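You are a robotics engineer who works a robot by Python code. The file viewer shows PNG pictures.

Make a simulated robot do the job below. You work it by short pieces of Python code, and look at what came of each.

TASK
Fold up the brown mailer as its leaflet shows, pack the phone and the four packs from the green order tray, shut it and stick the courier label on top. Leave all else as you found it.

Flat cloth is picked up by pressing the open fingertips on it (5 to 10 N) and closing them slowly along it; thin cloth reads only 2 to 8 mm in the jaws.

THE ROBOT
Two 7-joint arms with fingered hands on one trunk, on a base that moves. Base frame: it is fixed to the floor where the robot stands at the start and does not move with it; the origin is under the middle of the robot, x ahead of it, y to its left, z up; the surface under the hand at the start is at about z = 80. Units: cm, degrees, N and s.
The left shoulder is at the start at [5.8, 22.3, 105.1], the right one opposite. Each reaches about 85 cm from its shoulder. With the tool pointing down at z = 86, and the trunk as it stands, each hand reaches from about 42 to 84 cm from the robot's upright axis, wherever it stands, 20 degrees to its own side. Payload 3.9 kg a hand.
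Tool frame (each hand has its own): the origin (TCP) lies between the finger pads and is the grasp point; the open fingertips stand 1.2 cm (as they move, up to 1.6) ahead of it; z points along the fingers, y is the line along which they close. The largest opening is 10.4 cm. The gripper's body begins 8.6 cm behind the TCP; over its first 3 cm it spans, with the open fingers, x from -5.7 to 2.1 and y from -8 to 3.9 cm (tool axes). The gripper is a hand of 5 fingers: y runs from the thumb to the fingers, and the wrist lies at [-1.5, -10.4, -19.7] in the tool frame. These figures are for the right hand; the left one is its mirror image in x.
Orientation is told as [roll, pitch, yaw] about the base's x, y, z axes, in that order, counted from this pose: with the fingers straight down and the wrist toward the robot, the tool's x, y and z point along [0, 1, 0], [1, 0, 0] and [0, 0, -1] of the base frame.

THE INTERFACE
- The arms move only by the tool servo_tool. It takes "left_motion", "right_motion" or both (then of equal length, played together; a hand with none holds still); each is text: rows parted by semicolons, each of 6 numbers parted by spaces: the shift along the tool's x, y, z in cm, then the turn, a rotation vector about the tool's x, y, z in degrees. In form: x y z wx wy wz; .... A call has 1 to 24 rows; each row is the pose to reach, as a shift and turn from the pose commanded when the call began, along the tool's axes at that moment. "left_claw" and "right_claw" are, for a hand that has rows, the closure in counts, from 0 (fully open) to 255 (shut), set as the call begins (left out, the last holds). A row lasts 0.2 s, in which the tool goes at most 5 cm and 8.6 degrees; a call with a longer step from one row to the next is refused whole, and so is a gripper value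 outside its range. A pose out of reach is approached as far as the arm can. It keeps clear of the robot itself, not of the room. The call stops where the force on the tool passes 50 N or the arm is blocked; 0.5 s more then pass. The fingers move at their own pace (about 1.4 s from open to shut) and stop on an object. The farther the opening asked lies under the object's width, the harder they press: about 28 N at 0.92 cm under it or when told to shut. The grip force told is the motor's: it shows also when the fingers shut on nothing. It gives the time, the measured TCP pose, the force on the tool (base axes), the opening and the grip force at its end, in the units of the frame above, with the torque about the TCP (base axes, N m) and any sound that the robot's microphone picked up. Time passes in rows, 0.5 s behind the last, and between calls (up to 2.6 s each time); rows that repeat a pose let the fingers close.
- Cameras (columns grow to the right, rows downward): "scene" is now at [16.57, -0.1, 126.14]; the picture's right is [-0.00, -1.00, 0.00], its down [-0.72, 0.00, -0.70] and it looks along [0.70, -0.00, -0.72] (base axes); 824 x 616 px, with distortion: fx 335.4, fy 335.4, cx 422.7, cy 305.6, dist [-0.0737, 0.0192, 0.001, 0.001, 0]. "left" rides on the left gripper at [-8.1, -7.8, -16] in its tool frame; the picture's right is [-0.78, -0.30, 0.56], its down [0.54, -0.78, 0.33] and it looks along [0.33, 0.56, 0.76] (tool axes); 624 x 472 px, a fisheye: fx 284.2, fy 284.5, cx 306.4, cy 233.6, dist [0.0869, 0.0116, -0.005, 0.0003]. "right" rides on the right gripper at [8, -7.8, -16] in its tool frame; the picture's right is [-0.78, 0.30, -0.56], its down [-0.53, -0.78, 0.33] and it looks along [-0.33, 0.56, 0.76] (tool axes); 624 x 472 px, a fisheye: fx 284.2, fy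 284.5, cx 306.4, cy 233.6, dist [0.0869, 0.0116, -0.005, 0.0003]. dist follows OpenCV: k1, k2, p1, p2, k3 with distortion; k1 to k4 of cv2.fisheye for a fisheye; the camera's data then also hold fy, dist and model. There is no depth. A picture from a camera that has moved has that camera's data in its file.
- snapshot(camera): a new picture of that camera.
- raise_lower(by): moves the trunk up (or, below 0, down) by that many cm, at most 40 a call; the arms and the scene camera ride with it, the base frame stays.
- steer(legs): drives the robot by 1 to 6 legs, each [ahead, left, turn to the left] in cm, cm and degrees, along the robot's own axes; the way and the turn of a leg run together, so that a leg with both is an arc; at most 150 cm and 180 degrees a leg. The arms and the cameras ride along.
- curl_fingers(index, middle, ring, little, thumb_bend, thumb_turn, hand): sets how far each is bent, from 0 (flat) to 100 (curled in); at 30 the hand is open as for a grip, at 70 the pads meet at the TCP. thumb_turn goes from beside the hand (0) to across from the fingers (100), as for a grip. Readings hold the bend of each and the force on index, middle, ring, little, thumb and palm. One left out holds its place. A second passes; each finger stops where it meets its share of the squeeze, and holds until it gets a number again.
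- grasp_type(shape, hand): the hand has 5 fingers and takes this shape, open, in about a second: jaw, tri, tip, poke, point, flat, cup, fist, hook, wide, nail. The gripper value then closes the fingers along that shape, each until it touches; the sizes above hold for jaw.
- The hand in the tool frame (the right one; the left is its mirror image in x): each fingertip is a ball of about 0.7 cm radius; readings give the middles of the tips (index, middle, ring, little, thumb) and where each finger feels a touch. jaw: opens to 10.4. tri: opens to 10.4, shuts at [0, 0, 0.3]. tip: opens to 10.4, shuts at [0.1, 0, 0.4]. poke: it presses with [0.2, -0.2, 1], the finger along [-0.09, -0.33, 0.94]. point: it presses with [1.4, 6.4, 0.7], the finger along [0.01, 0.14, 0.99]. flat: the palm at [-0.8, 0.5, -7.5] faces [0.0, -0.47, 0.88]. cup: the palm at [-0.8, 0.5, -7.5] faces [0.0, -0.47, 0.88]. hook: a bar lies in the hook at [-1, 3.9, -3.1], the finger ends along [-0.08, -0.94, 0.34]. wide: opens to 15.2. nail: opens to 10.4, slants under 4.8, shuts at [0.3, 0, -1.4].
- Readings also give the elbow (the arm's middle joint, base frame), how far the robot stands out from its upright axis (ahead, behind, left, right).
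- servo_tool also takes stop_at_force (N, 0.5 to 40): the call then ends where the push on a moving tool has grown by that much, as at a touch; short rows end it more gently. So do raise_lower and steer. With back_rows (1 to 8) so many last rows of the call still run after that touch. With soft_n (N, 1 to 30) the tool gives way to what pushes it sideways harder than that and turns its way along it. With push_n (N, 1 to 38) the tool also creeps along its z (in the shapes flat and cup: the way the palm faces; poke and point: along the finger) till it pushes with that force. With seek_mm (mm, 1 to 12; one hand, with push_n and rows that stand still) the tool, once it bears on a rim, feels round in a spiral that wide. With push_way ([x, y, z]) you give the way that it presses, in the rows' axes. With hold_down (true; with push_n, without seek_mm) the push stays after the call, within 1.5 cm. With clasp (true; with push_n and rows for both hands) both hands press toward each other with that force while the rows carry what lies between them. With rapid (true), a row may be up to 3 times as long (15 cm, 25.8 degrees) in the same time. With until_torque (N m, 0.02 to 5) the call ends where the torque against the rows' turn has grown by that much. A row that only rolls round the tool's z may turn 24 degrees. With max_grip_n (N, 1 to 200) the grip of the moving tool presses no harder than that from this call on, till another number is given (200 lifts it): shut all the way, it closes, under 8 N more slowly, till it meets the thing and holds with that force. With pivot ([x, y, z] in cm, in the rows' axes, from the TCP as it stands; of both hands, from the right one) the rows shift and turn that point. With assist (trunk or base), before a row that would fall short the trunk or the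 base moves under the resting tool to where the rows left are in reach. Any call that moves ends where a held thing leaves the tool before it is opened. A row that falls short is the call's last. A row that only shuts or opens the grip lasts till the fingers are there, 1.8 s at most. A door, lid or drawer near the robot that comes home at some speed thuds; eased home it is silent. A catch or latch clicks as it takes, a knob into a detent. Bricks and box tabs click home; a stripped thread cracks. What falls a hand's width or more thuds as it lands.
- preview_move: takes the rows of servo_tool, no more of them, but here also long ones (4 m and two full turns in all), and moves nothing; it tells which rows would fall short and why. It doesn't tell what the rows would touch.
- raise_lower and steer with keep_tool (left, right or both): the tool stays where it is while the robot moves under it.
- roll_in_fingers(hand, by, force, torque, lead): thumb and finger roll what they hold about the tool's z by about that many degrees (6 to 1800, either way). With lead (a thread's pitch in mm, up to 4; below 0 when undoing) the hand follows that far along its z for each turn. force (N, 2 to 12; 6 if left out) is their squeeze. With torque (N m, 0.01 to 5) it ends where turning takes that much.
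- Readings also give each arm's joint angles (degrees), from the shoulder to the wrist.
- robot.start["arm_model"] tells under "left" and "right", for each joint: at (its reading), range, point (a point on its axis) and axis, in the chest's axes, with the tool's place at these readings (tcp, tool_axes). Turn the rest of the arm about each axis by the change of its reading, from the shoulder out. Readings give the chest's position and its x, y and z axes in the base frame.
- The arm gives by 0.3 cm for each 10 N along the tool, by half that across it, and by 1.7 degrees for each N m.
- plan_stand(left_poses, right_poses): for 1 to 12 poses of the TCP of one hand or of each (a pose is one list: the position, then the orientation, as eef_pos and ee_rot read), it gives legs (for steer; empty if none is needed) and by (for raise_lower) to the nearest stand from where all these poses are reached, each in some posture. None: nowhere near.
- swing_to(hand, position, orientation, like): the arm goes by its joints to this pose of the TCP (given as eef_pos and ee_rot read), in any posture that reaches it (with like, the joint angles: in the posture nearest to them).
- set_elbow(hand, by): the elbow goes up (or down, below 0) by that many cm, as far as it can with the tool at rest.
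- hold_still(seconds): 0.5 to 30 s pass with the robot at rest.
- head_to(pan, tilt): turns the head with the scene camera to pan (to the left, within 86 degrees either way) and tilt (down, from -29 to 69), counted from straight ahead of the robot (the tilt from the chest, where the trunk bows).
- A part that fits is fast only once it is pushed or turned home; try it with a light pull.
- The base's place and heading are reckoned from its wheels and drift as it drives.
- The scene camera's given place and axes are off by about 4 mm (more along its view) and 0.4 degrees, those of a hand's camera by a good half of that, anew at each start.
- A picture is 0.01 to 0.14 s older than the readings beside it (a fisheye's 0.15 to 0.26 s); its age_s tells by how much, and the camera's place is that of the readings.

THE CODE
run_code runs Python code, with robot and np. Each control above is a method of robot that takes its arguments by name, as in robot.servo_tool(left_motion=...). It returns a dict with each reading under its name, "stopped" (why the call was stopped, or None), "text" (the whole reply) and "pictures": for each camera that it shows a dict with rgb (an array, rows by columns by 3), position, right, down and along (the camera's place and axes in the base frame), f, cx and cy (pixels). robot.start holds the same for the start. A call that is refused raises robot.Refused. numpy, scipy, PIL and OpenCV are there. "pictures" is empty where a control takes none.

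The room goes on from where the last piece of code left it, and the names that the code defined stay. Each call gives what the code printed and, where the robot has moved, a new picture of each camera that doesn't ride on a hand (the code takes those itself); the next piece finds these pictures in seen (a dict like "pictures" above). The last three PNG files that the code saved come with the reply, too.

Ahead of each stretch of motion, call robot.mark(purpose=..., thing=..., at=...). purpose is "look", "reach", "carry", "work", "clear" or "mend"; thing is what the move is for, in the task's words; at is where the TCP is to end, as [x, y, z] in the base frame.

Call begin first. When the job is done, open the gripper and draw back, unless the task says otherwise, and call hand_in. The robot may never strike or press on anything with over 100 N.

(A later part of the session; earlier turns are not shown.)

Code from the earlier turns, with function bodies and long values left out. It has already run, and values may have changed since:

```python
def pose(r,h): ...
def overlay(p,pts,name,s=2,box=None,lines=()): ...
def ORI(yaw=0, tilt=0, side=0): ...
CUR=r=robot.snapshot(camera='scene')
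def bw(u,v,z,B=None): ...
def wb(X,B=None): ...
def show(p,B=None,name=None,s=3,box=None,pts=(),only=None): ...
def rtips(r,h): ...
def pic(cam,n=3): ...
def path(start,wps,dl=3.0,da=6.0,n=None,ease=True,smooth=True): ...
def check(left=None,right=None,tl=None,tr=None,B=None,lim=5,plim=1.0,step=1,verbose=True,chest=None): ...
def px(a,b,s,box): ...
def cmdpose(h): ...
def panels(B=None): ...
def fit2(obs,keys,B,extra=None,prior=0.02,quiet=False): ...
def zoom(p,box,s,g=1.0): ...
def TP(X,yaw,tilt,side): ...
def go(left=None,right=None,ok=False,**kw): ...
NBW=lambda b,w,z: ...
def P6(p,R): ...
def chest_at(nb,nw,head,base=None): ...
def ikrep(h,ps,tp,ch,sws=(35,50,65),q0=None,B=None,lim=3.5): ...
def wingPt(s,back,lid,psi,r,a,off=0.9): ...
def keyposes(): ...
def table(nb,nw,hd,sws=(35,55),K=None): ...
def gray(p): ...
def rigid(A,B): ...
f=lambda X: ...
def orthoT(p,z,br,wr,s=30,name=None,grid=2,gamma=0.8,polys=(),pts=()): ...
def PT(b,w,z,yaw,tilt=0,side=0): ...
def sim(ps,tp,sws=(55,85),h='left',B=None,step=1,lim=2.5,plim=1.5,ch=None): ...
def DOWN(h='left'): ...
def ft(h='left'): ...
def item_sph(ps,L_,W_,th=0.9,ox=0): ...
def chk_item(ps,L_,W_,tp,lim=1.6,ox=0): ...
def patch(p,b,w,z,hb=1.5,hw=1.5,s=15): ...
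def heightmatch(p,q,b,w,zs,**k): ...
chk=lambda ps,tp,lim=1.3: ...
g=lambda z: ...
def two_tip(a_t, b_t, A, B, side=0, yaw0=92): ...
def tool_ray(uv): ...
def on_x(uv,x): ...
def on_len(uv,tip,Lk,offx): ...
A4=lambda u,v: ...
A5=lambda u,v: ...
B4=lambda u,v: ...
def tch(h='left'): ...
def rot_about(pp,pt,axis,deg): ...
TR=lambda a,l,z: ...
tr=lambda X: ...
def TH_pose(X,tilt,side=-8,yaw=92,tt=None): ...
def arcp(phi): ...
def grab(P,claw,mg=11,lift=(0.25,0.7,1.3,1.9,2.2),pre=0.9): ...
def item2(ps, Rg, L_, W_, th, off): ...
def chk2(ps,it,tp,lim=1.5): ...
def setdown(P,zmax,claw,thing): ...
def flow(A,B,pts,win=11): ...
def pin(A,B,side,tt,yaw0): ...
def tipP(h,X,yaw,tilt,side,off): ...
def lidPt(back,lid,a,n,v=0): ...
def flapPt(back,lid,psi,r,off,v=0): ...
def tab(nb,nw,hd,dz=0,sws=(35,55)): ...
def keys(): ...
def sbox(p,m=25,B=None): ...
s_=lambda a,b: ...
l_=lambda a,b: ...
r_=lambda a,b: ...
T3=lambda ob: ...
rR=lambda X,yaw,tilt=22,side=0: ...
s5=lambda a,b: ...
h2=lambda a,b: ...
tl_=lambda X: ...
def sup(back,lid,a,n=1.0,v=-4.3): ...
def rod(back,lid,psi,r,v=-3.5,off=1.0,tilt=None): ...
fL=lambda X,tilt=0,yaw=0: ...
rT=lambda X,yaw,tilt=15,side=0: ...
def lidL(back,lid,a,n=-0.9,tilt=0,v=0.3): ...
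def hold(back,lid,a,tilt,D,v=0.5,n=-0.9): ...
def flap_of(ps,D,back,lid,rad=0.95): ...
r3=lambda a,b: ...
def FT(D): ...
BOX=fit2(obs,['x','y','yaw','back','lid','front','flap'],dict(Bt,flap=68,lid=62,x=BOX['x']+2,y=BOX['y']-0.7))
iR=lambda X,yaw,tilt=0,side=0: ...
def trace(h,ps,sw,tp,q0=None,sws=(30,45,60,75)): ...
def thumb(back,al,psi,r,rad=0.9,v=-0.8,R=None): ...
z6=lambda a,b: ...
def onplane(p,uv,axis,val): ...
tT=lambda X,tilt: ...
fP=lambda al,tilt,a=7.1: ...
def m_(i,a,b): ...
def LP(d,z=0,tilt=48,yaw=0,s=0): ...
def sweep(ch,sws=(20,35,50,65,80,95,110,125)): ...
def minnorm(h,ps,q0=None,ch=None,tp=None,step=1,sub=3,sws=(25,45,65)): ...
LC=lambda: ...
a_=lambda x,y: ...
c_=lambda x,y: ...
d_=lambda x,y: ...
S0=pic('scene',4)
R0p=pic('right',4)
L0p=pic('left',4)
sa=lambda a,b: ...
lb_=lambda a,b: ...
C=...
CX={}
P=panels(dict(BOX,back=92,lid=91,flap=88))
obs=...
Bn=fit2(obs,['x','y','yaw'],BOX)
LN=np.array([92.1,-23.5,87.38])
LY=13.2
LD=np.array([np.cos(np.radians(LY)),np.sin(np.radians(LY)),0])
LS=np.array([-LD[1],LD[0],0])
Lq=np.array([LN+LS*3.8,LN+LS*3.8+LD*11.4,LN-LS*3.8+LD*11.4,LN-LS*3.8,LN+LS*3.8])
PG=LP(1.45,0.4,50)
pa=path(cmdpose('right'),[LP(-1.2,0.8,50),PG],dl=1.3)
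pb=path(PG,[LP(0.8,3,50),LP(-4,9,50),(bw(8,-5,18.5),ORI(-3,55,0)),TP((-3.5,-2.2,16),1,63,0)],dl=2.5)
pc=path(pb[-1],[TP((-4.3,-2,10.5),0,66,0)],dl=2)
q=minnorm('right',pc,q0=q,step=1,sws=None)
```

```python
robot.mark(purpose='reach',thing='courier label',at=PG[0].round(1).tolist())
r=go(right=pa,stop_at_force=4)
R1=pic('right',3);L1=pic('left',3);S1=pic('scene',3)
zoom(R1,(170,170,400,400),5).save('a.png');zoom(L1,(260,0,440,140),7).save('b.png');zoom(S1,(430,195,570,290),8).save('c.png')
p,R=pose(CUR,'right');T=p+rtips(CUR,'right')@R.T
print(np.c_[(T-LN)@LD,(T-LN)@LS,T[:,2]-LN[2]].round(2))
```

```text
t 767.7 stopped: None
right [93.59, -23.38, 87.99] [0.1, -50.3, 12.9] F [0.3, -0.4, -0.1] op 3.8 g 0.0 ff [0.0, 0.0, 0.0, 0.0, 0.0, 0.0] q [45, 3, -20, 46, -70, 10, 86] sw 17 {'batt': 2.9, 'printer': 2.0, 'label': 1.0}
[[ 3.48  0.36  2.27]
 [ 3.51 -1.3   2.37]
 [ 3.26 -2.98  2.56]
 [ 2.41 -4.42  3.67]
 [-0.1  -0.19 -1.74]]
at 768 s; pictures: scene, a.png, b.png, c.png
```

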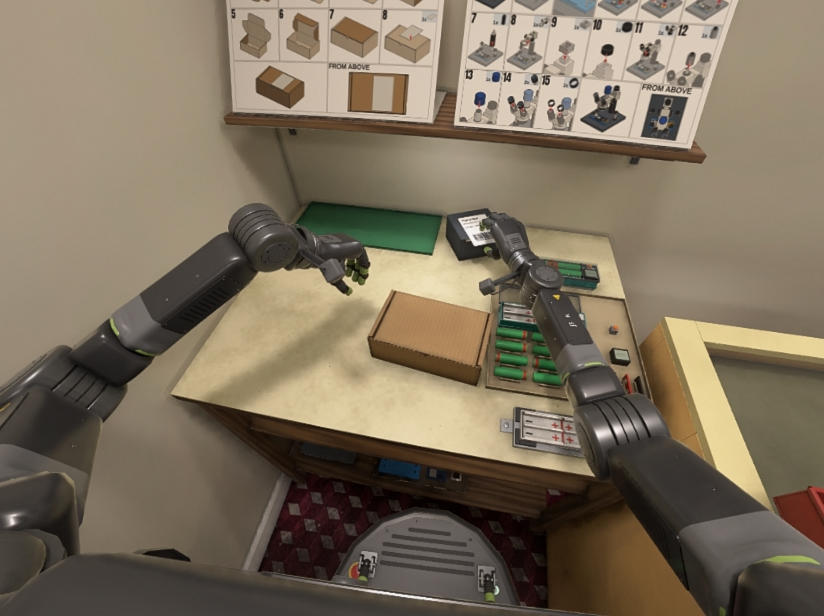

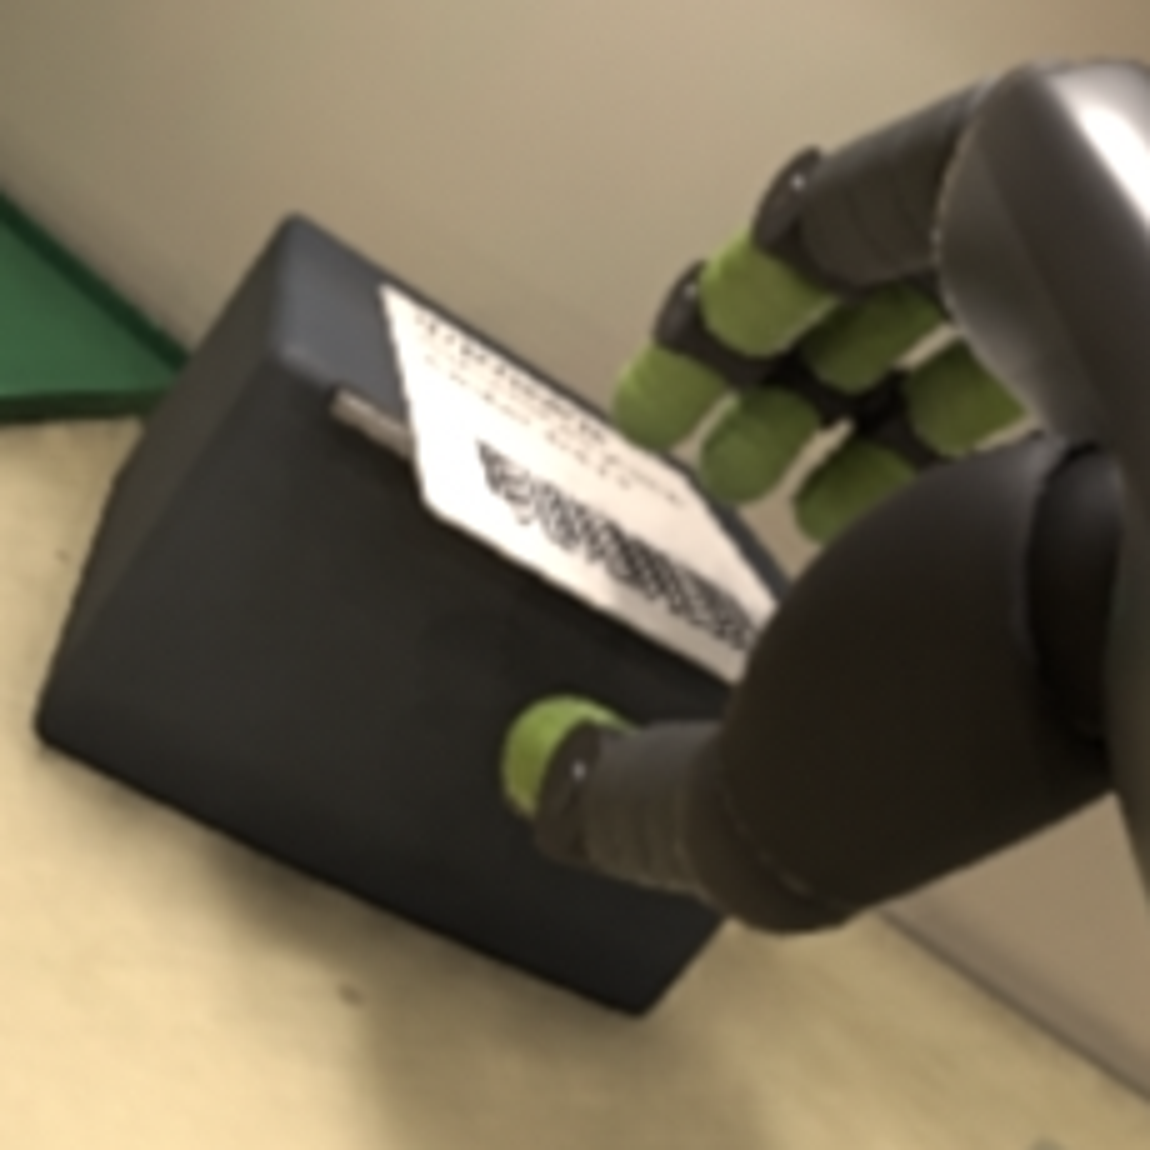

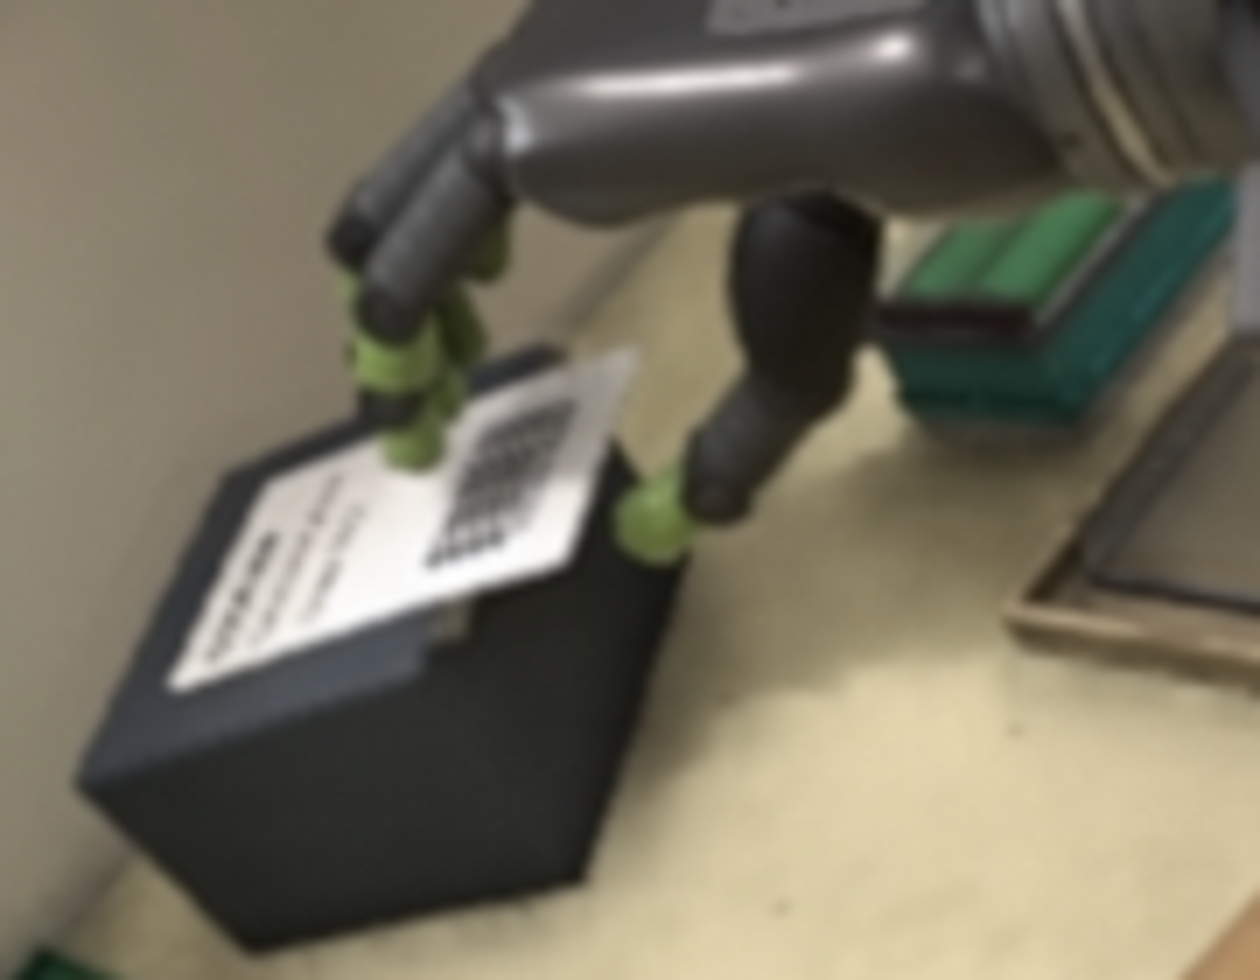

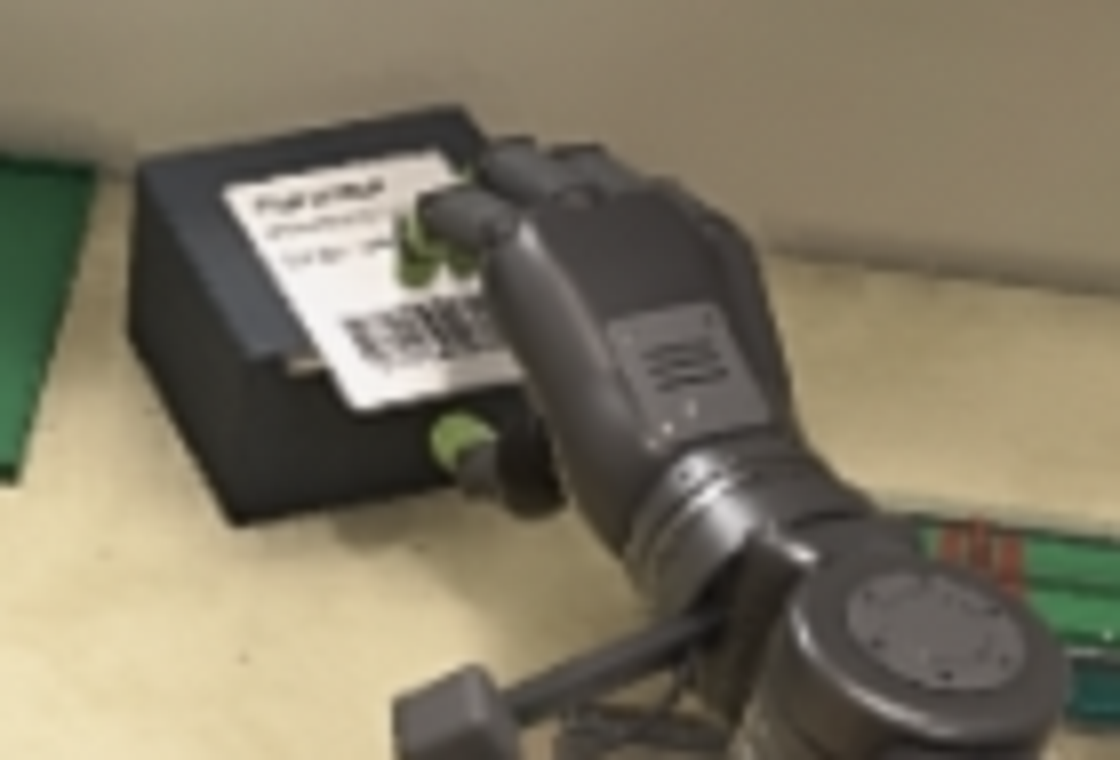

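```python
a=lambda x,y:px(x,y,5,(170,170));b=lambda x,y:px(x,y,7,(260,0));c=lambda x,y:px(x,y,8,(430,195))
lab=lambda X:np.array([(X-LN)@LD,(X-LN)@LS,X[2]-LN[2]]).round(2)
for k,ob in {'NL':[(R1,a(428,508)),(L1,b(568,563)),(S1,c(352,412))],'FL':[(R1,a(380,284)),(L1,b(167,690)),(S1,c(221,185))],'thumb':[(R1,a(560,755)),(L1,b(655,522)),(S1,c(458,438))],'index':[(R1,a(662,398)),(L1,b(412,440)),(S1,c(416,268))],'bar':[(R1,a(334,402)),(L1,b(462,636)),(S1,c(288,372))]}.items():
    X,res=T3(ob);print(k,lab(X),np.round(res,2)); X,res=T3(ob[:2]);print('   ',lab(X));X,res=T3(ob[1:]);print('   ',lab(X))
```

```text
NL [-0.08  3.81  0.1 ] [0.14 0.04 0.11]
    [0.03 3.7  0.08]
    [-0.14  3.93  0.12]
FL [11.45  3.83  0.23] [0.02 0.03 0.04]
    [11.41  3.83  0.23]
    [11.36  3.89  0.3 ]
thumb [-0.09  0.31 -1.82] [0.1  0.06 0.12]
    [-0.19  0.48 -1.75]
    [ 0.08  0.08 -2.02]
index [3.39 0.79 2.31] [0.05 0.11 0.15]
    [3.53 0.76 2.33]
    [3.54 0.64 2.16]
bar [ 2.36  4.96 -0.04] [0.13 0.07 0.07]
    [ 2.43  4.91 -0.04]
    [ 2.39  4.98 -0.12]
at 768 s; pictures: none, as the robot has not moved
```

```python
r=go(right=[cmdpose('right')],right_claw=255,max_grip_n=10,ok=True)
R2=pic('right',3);L2p=pic('left',3);S2=pic('scene',3)
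zoom(R2,(170,170,400,400),5).save('a.png');zoom(L2p,(260,0,440,140),7).save('b.png');zoom(S2,(430,195,570,290),8).save('c.png')
p,R=pose(CUR,'right');T=p+rtips(CUR,'right')@R.T
print(np.c_[(T-LN)@LD,(T-LN)@LS,T[:,2]-LN[2]].round(2))
```

```text
t 769.5 stopped: None
right [93.51, -23.25, 87.99] [0.1, -50.5, 12.9] F [-0.47, -0.2, 0.84] op 0.0 g 10.0 ff [2.8, 2.4, 1.5, 0.0, 1.6, 0.0] q [45, 3, -20, 46, -70, 10, 86] sw 18 {'batt': 2.8, 'printer': 1.5, 'label': -0.5}
  > right_touch: [[0.57, 0.33, 0.7], [-1.22, 0.54, 0.91], [-2.8, 0.15, 0.37], -, [0.0, -0.73, -1.11]]
[[ 2.22  0.51  0.93]
 [ 2.45 -1.21  1.  ]
 [ 1.87 -2.96  1.03]
 [ 0.78 -4.35  1.76]
 [ 1.21 -0.08 -0.23]]
at 769 s; pictures: scene, a.png, b.png, c.png
```

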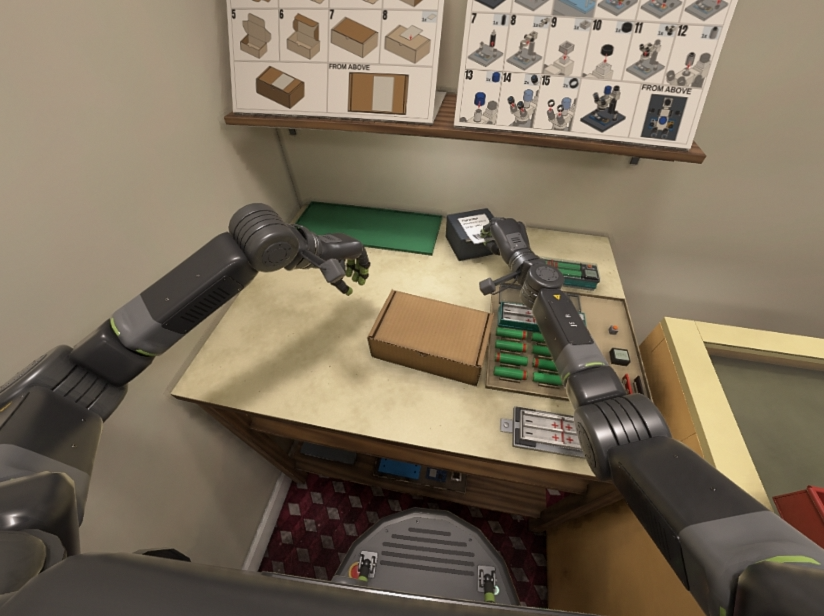

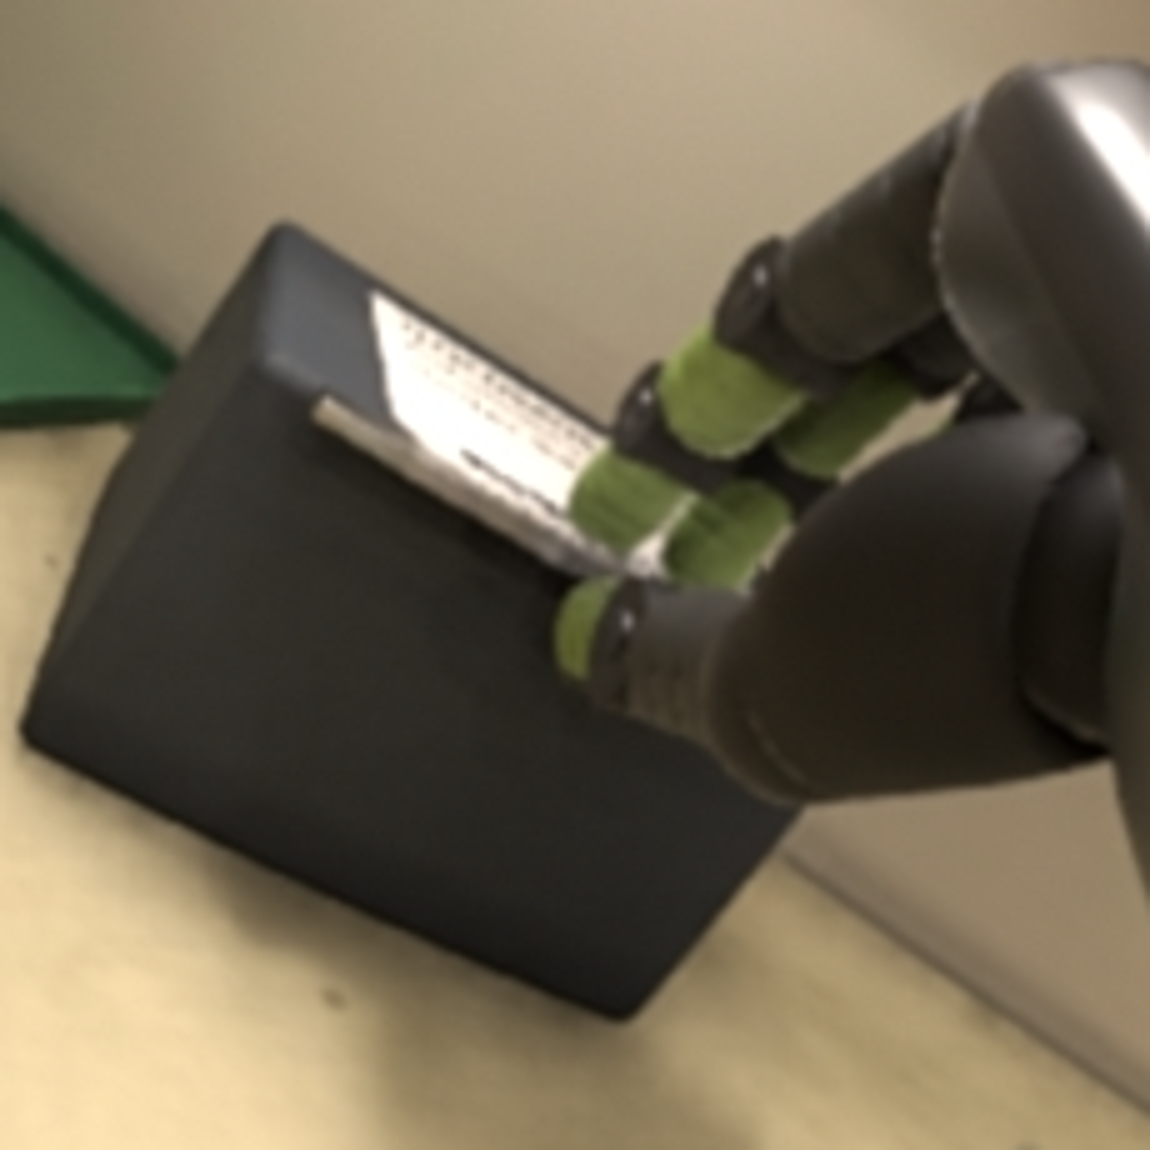

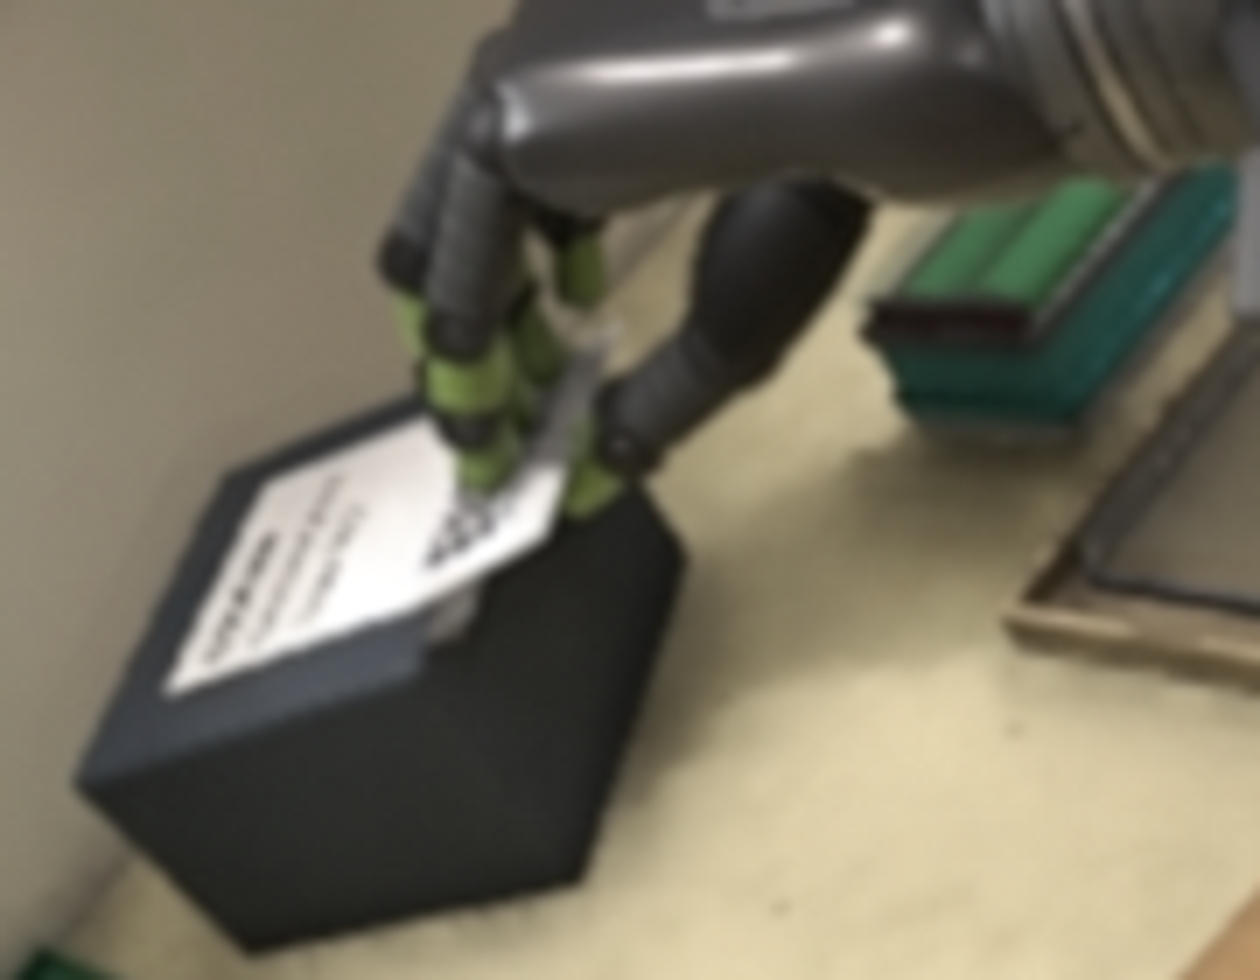

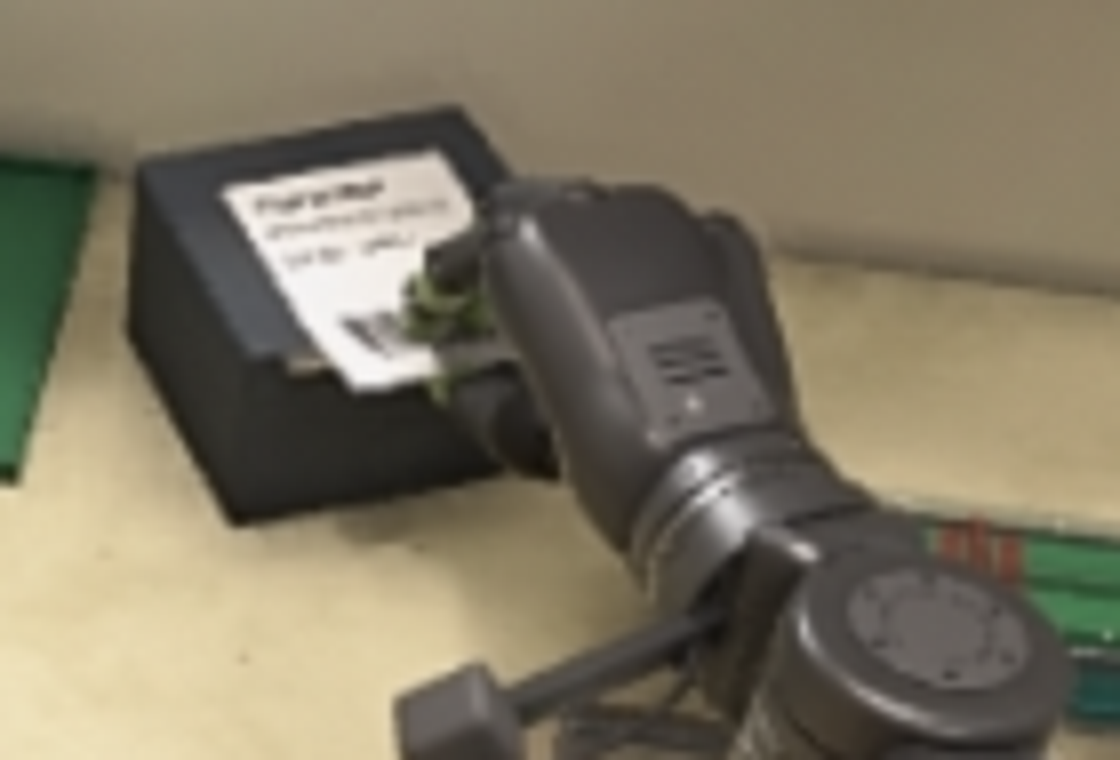

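```python
robot.mark(purpose='carry',thing='courier label',at=bw(-3.5,-2.2,16).round(1).tolist())
pb1=path(cmdpose('right'),[LP(1.5,2.2,50),LP(1.0,4.5,50)],dl=0.7)
q=minnorm('right',pb1,step=3,sws=None)
r=go(right=pb1,stop_at_force=5)
R2=pic('right',3);L2p=pic('left',3);S2=pic('scene',3)
zoom(R2,(150,170,400,420),4).save('a.png');zoom(L2p,(260,0,440,140),7).save('b.png');zoom(S2,(430,185,570,290),8).save('c.png')
p,R=pose(CUR,'right');T=p+rtips(CUR,'right')@R.T
print(np.c_[(T-LN)@LD,(T-LN)@LS,T[:,2]-LN[2]].round(2))
```

```text
0 [45, 3, -20, 45, -70, 10, 86] step 1 sw 18 d 60 {'batt': 3.2, 'printer': 1.7, 'label': -0.9} [] 
3 [49, 10, -38, 50, -71, 2, 103] step 7 sw 36 d 59 {'printer': 3.1, 'label': 0.7} [] 
6 [54, 17, -55, 55, -60, -6, 109] step 3 sw 55 d 58 {'label': 2.3} [] 
t 771.5 stopped: None
right [93.24, -23.22, 91.58] [0.0, -49.8, 13.4] F [-0.3, -0.4, -0.6] op 0.0 g 10.0 ff [4.8, 2.8, 0.0, 0.0, 8.2, 0.0] q [55, 18, -58, 56, -60, -8, 113] sw 58 {'label': 2.4}
  > right_touch: [[0.6, 0.27, 0.31], [-1.11, 0.19, 0.36], -, -, [-0.11, 0.21, 0.23]]
[[ 1.91  0.46  4.52]
 [ 1.88 -1.06  4.57]
 [ 1.3  -2.66  4.52]
 [ 0.62 -4.11  5.32]
 [ 1.12 -0.09  3.73]]
at 772 s; pictures: scene, a.png, b.png, c.png
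```

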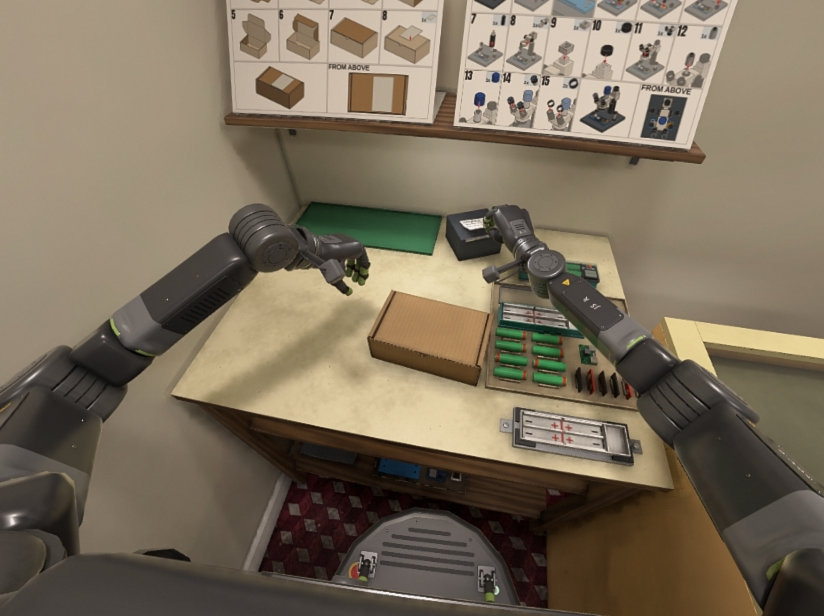

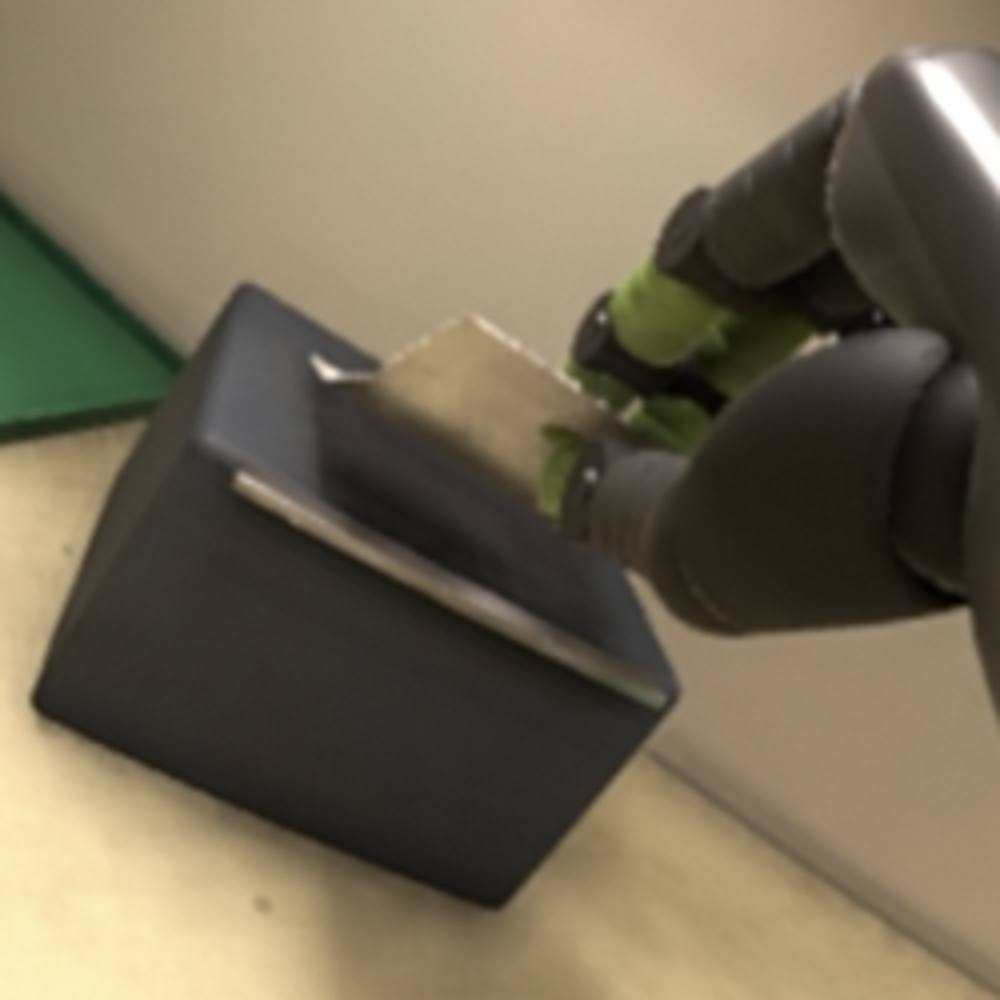

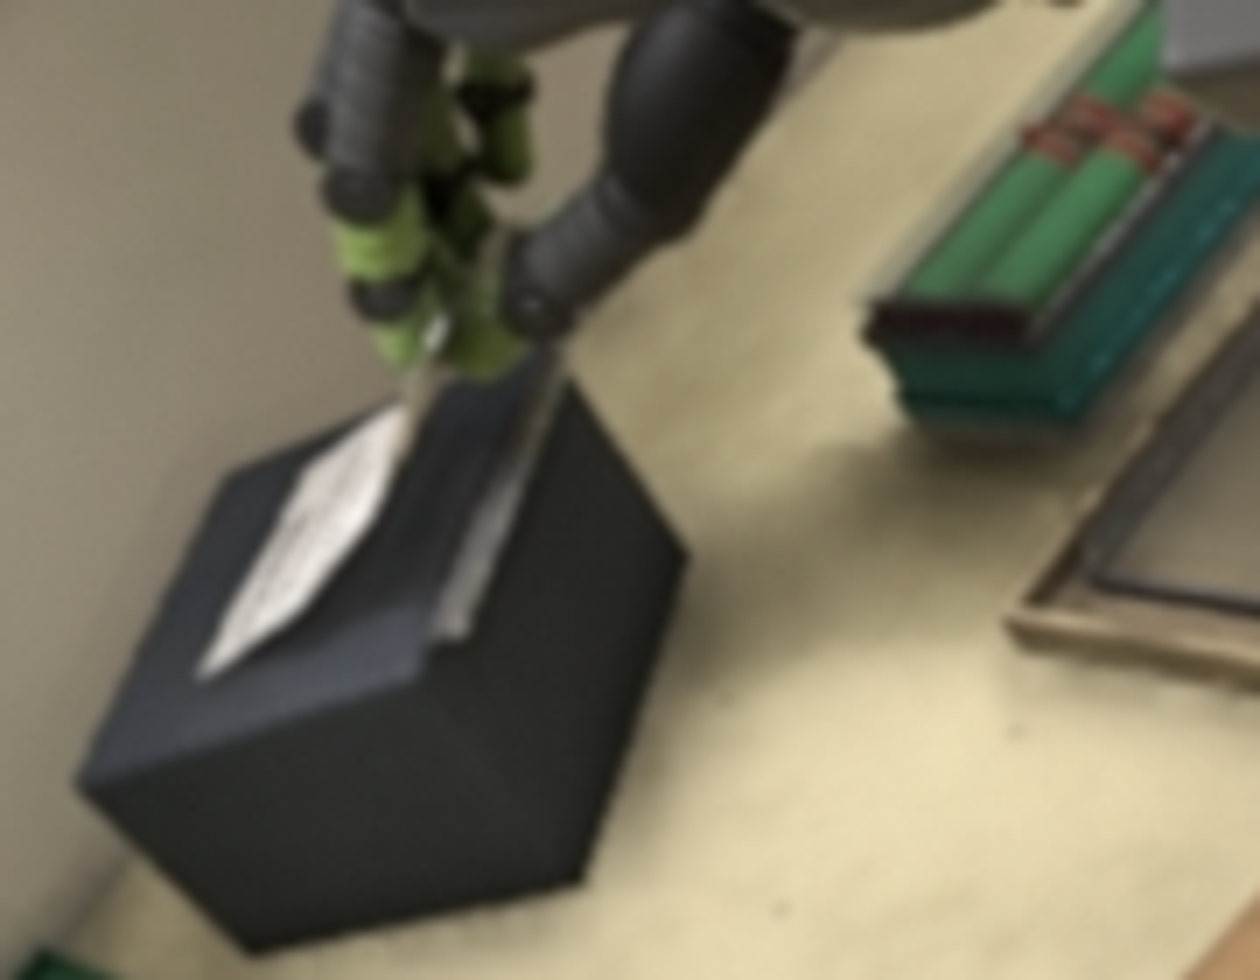

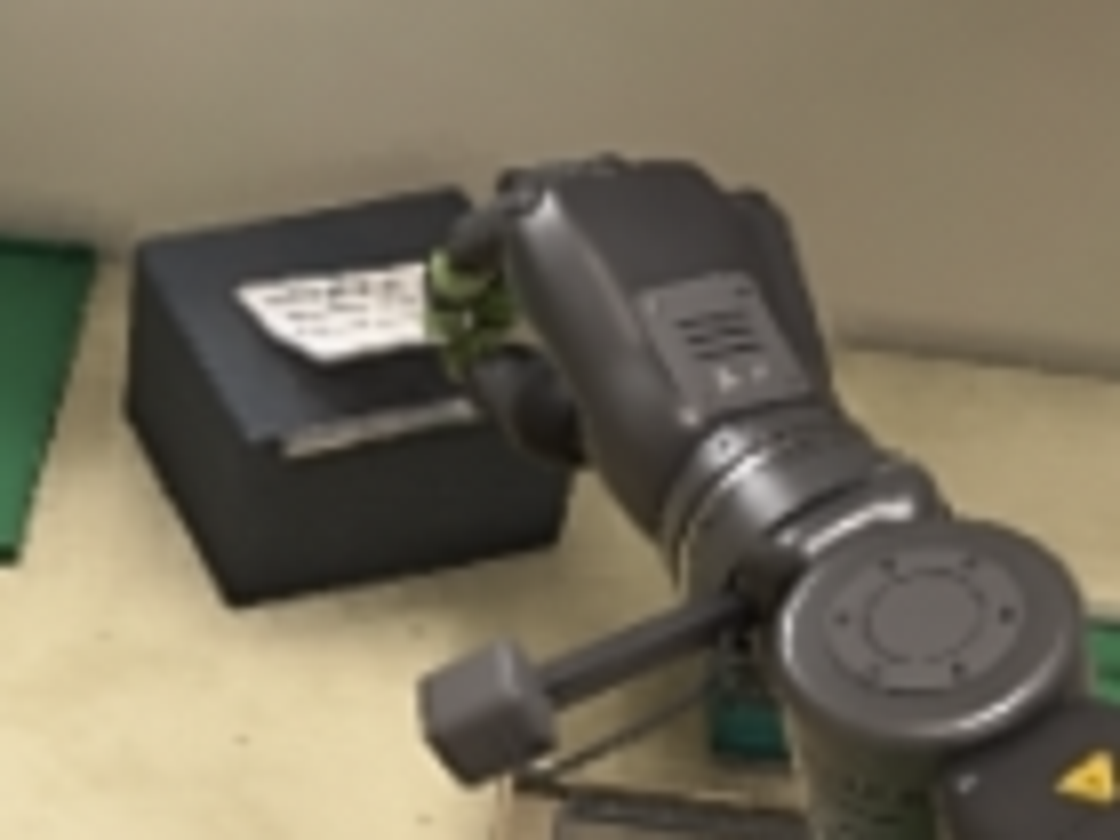

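```python
PH=TP((-3.0,-2.2,18.5),0,62,0)
pb2=path(cmdpose('right'),[LP(-1,8.3,50),LP(-5.5,11.5,52,-2),(bw(7.5,-5.5,19.3),ORI(-4,57,0)),PH],dl=2.2)
print(len(pb2));q=minnorm('right',pb2,step=2,sws=None)
check(right=pb2,plim=0,step=3)
```

```text
21
0 [57, 20, -63, 57, -55, -10, 112] step 5 sw 63 d 57 {'label': 3.5} [] 
2 [62, 25, -72, 65, -42, -15, 108] step 6 sw 72 d 55 {} [] 
4 [65, 31, -77, 74, -35, -21, 105] step 5 sw 77 d 53 {} [] 
6 [65, 37, -78, 85, -31, -29, 102] step 5 sw 80 d 49 {} [] 
8 [62, 38, -79, 96, -31, -42, 99] step 7 sw 79 d 45 {'tub': 3.8} [] 
10 [59, 36, -80, 105, -32, -57, 95] step 8 sw 76 d 41 {'tub': 2.7} [] 
12 [56, 32, -81, 111, -36, -71, 90] step 7 sw 71 d 39 {'tub': 2.7} [] 
14 [52, 26, -83, 114, -41, -83, 86] step 6 sw 66 d 38 {'cab': 3.7} [] 
16 [49, 19, -85, 114, -48, -94, 83] step 5 sw 61 d 38 {} [] 
18 [47, 14, -87, 112, -53, -101, 80] step 3 sw 57 d 38 {} [] 
20 [46, 9, -89, 110, -57, -107, 78] step 3 sw 54 d 39 {} [] 
0  r:[ 92.8 -23.3  92.7] {'label': 3.5} pair 20.2
3  r:[ 90.8 -23.8  96. ] {} pair 21.1
6  r:[ 86.4 -24.7  98.9] {'cab': 3.3, 'tub': 1.4} pair 22.0
9  r:[ 80.8 -22.   99.2] {'cab': 1.5, 'tub': -0.1} pair 16.9
12  r:[ 74.9 -17.   99.3] {'cab': 0.9, 'tub': 1.6} pair 11.3
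15  r:[ 70.2 -13.4  99.1] {'cab': 2.5} pair 9.2
18  r:[ 66.7 -10.7  98.8] {} pair 9.6
20  r:[64.9 -9.2 98.5] J6:6 {} pair 9.2
at 772 s; pictures: none, as the robot has not moved
```

```python
PH=TP((-1.0,-2.2,18.3),0,57,0)
pb2=path(cmdpose('right'),[LP(-1,8.3,50),LP(-5.5,11.3,51,-2),(bw(8.5,-5.5,19.0),ORI(-4,54,0)),PH],dl=2.0)
print(len(pb2));q=minnorm('right',pb2,step=3,sws=None)
assert abs(q[5])<104
robot.mark(purpose='carry',thing='courier label',at=PH[0].round(1).tolist())
r=go(right=pb2)
R2=pic('right',3);L2p=pic('left',3);S2=pic('scene',3)
zoom(R2,(0,0,624,472),2).save('a.png');zoom(L2p,(0,0,624,472),2).save('b.png');zoom(S2,(340,200,560,400),5).save('c.png')
print(rtips(CUR,'right').round(2))
```

```text
22
0 [57, 20, -62, 57, -56, -9, 112] step 5 sw 62 d 57 {'label': 3.4} [] 
3 [63, 27, -74, 67, -39, -17, 107] step 4 sw 74 d 55 {} [] 
6 [66, 36, -80, 83, -30, -27, 102] step 5 sw 80 d 50 {} [] 
9 [64, 38, -81, 97, -28, -44, 98] step 7 sw 80 d 45 {} [] 
12 [60, 34, -82, 109, -30, -65, 92] step 7 sw 75 d 40 {'tub': 3.5} [] 
15 [55, 26, -84, 113, -35, -84, 87] step 6 sw 68 d 38 {} [] 
18 [52, 17, -86, 113, -42, -98, 83] step 4 sw 63 d 38 {} [] 
21 [50, 10, -88, 110, -47, -107, 80] step 3 sw 59 d 39 {} [] 
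Traceback (most recent call last):
  File "code389", line 4, in <module>
    assert abs(q[5])<104
           ^^^^^^^^^^^^^
AssertionError
at 772 s; pictures: none, as the robot has not moved
```

```python
import io,contextlib
def quiet(fn,*a,**k):
    with contextlib.redirect_stdout(io.StringIO()): return fn(*a,**k)
for (u,z,yw,tl) in [(-1,18.3,0,57),(-1,18.3,6,57),(-3,17,0,62),(-3,17,5,62),(-3,17,0,70),(-4,16,0,62),(-4,16,0,72)]:
    PH=TP((u,-2.2,z),yw,tl,0)
    pb2=path(cmdpose('right'),[LP(-1,8.0,50),LP(-5.5,10,51,-2),(bw(8.5,-5.5,18.0),ORI(-3,(52+tl)/2,0)),PH],dl=2.0)
    q=quiet(minnorm,'right',pb2,step=30,sws=None);print((u,z,yw,tl),q.round().astype(int).tolist())
    for tl2 in (50,60,70,80):
        pc=path(PH,[TP((-4.3,-2,9.5),0,tl2,0)],dl=2)
        print('     ',tl2,end=' ');minnorm('right',pc,q0=q,step=100,sws=None) if False else print(quiet(minnorm,'right',pc,q0=q,step=100,sws=None).round().astype(int).tolist())
```

```text
(-1, 18.3, 0, 57) [48, 10, -86, 110, -49, -105, 79]
      50 [40, 9, -90, 105, -50, -105, 86]
      60 [40, 9, -95, 99, -59, -106, 91]
      70 [40, 7, -99, 92, -68, -107, 95]
      80 [40, 6, -102, 84, -75, -109, 100]
(-1, 18.3, 6, 57) [48, 14, -86, 114, -48, -100, 80]
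      50 [39, 9, -89, 105, -50, -105, 86]
      60 [39, 9, -94, 99, -60, -105, 90]
      70 [39, 8, -98, 92, -69, -106, 95]
      80 [39, 6, -101, 84, -76, -108, 100]
(-3, 17, 0, 62) [43, 9, -88, 108, -60, -104, 80]
      50 [37, 9, -87, 105, -52, -102, 84]
      60 [37, 9, -92, 99, -62, -103, 89]
      70 [37, 8, -96, 92, -70, -105, 94]
      80 [38, 6, -99, 84, -78, -107, 99]
(-3, 17, 5, 62) [43, 13, -89, 111, -58, -100, 81]
      50 [37, 9, -86, 105, -53, -102, 84]
      60 [37, 9, -91, 99, -62, -103, 89]
      70 [37, 8, -95, 92, -71, -104, 94]
      80 [37, 6, -98, 84, -79, -106, 99]
(-3, 17, 0, 70) [39, 10, -88, 104, -70, -100, 82]
      50 [33, 9, -83, 105, -56, -99, 82]
      60 [33, 9, -88, 99, -65, -99, 87]
      70 [34, 8, -92, 92, -74, -101, 93]
      80 [34, 7, -95, 84, -82, -103, 99]
(-4, 16, 0, 62) [41, 9, -89, 108, -61, -105, 80]
      50 [37, 9, -87, 105, -53, -102, 84]
      60 [37, 9, -92, 99, -62, -103, 89]
      70 [37, 8, -96, 92, -71, -104, 94]
      80 [38, 6, -99, 84, -78, -107, 99]
(-4, 16, 0, 72) [37, 9, -89, 102, -74, -100, 83]
      50 [32, 8, -82, 105, -57, -98, 81]
      60 [32, 9, -87, 99, -66, -98, 87]
      70 [33, 8, -91, 92, -75, -100, 93]
      80 [34, 7, -94, 84, -83, -102, 98]
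at 772 s; pictures: none, as the robot has not moved
```

```python
PH=TP((-3.0,-2.2,17.3),0,70,0)
pb2=path(cmdpose('right'),[LP(-1,8.0,50),LP(-5.5,10.3,52,-2),(bw(8.5,-5.5,18.0),ORI(-3,61,0)),PH],dl=2.0)
print(len(pb2));q=minnorm('right',pb2,step=3,sws=None)
assert abs(q[5])<104
robot.mark(purpose='carry',thing='courier label',at=PH[0].round(1).tolist())
r=go(right=pb2)
R2=pic('right',3);L2p=pic('left',3);S2=pic('scene',3)
zoom(R2,(0,0,624,472),2).save('a.png');zoom(L2p,(0,0,624,472),2).save('b.png');zoom(S2,(340,200,560,400),5).save('c.png')
print(rtips(CUR,'right').round(2))
```

```text
22
0 [57, 20, -63, 57, -55, -10, 112] step 5 sw 63 d 57 {'label': 3.5} [] 
3 [63, 27, -74, 68, -39, -17, 107] step 4 sw 74 d 54 {} [] 
6 [62, 36, -77, 84, -34, -28, 103] step 5 sw 78 d 50 {} [] 
9 [57, 37, -77, 98, -37, -46, 100] step 7 sw 76 d 44 {'tub': 1.9} [] 
12 [51, 31, -79, 107, -44, -65, 94] step 6 sw 69 d 41 {'cab': 3.2, 'tub': 1.5} [] 
15 [45, 23, -81, 110, -54, -81, 88] step 5 sw 60 d 40 {'cab': 1.8} [] 
18 [41, 16, -84, 108, -64, -92, 84] step 3 sw 54 d 40 {'cab': 3.7} [] 
21 [39, 10, -87, 104, -71, -100, 81] step 2 sw 49 d 42 {} [] 
t 777.1 stopped: None
right [64.98, -9.12, 97.37] [0.2, -69.8, -20.5] F [-0.1, -0.3, -1.0] op 0.08 g 10.0 ff [4.9, 2.4, 0.1, 0.0, 7.4, 0.0] q [38, 10, -87, 105, -71, -100, 81] sw 49 {}
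  > right_touch: [[0.52, 0.08, 0.25], [-1.12, 0.15, 0.3], -, -, [-0.07, 0.11, 0.25]]
[[ 0.6   0.57  0.28]
 [-1.13  0.61  0.47]
 [-2.67  0.32 -0.12]
 [-4.12  0.49 -1.16]
 [-0.06 -0.42  0.19]]
at 777 s; pictures: scene, a.png, b.png, c.png
```

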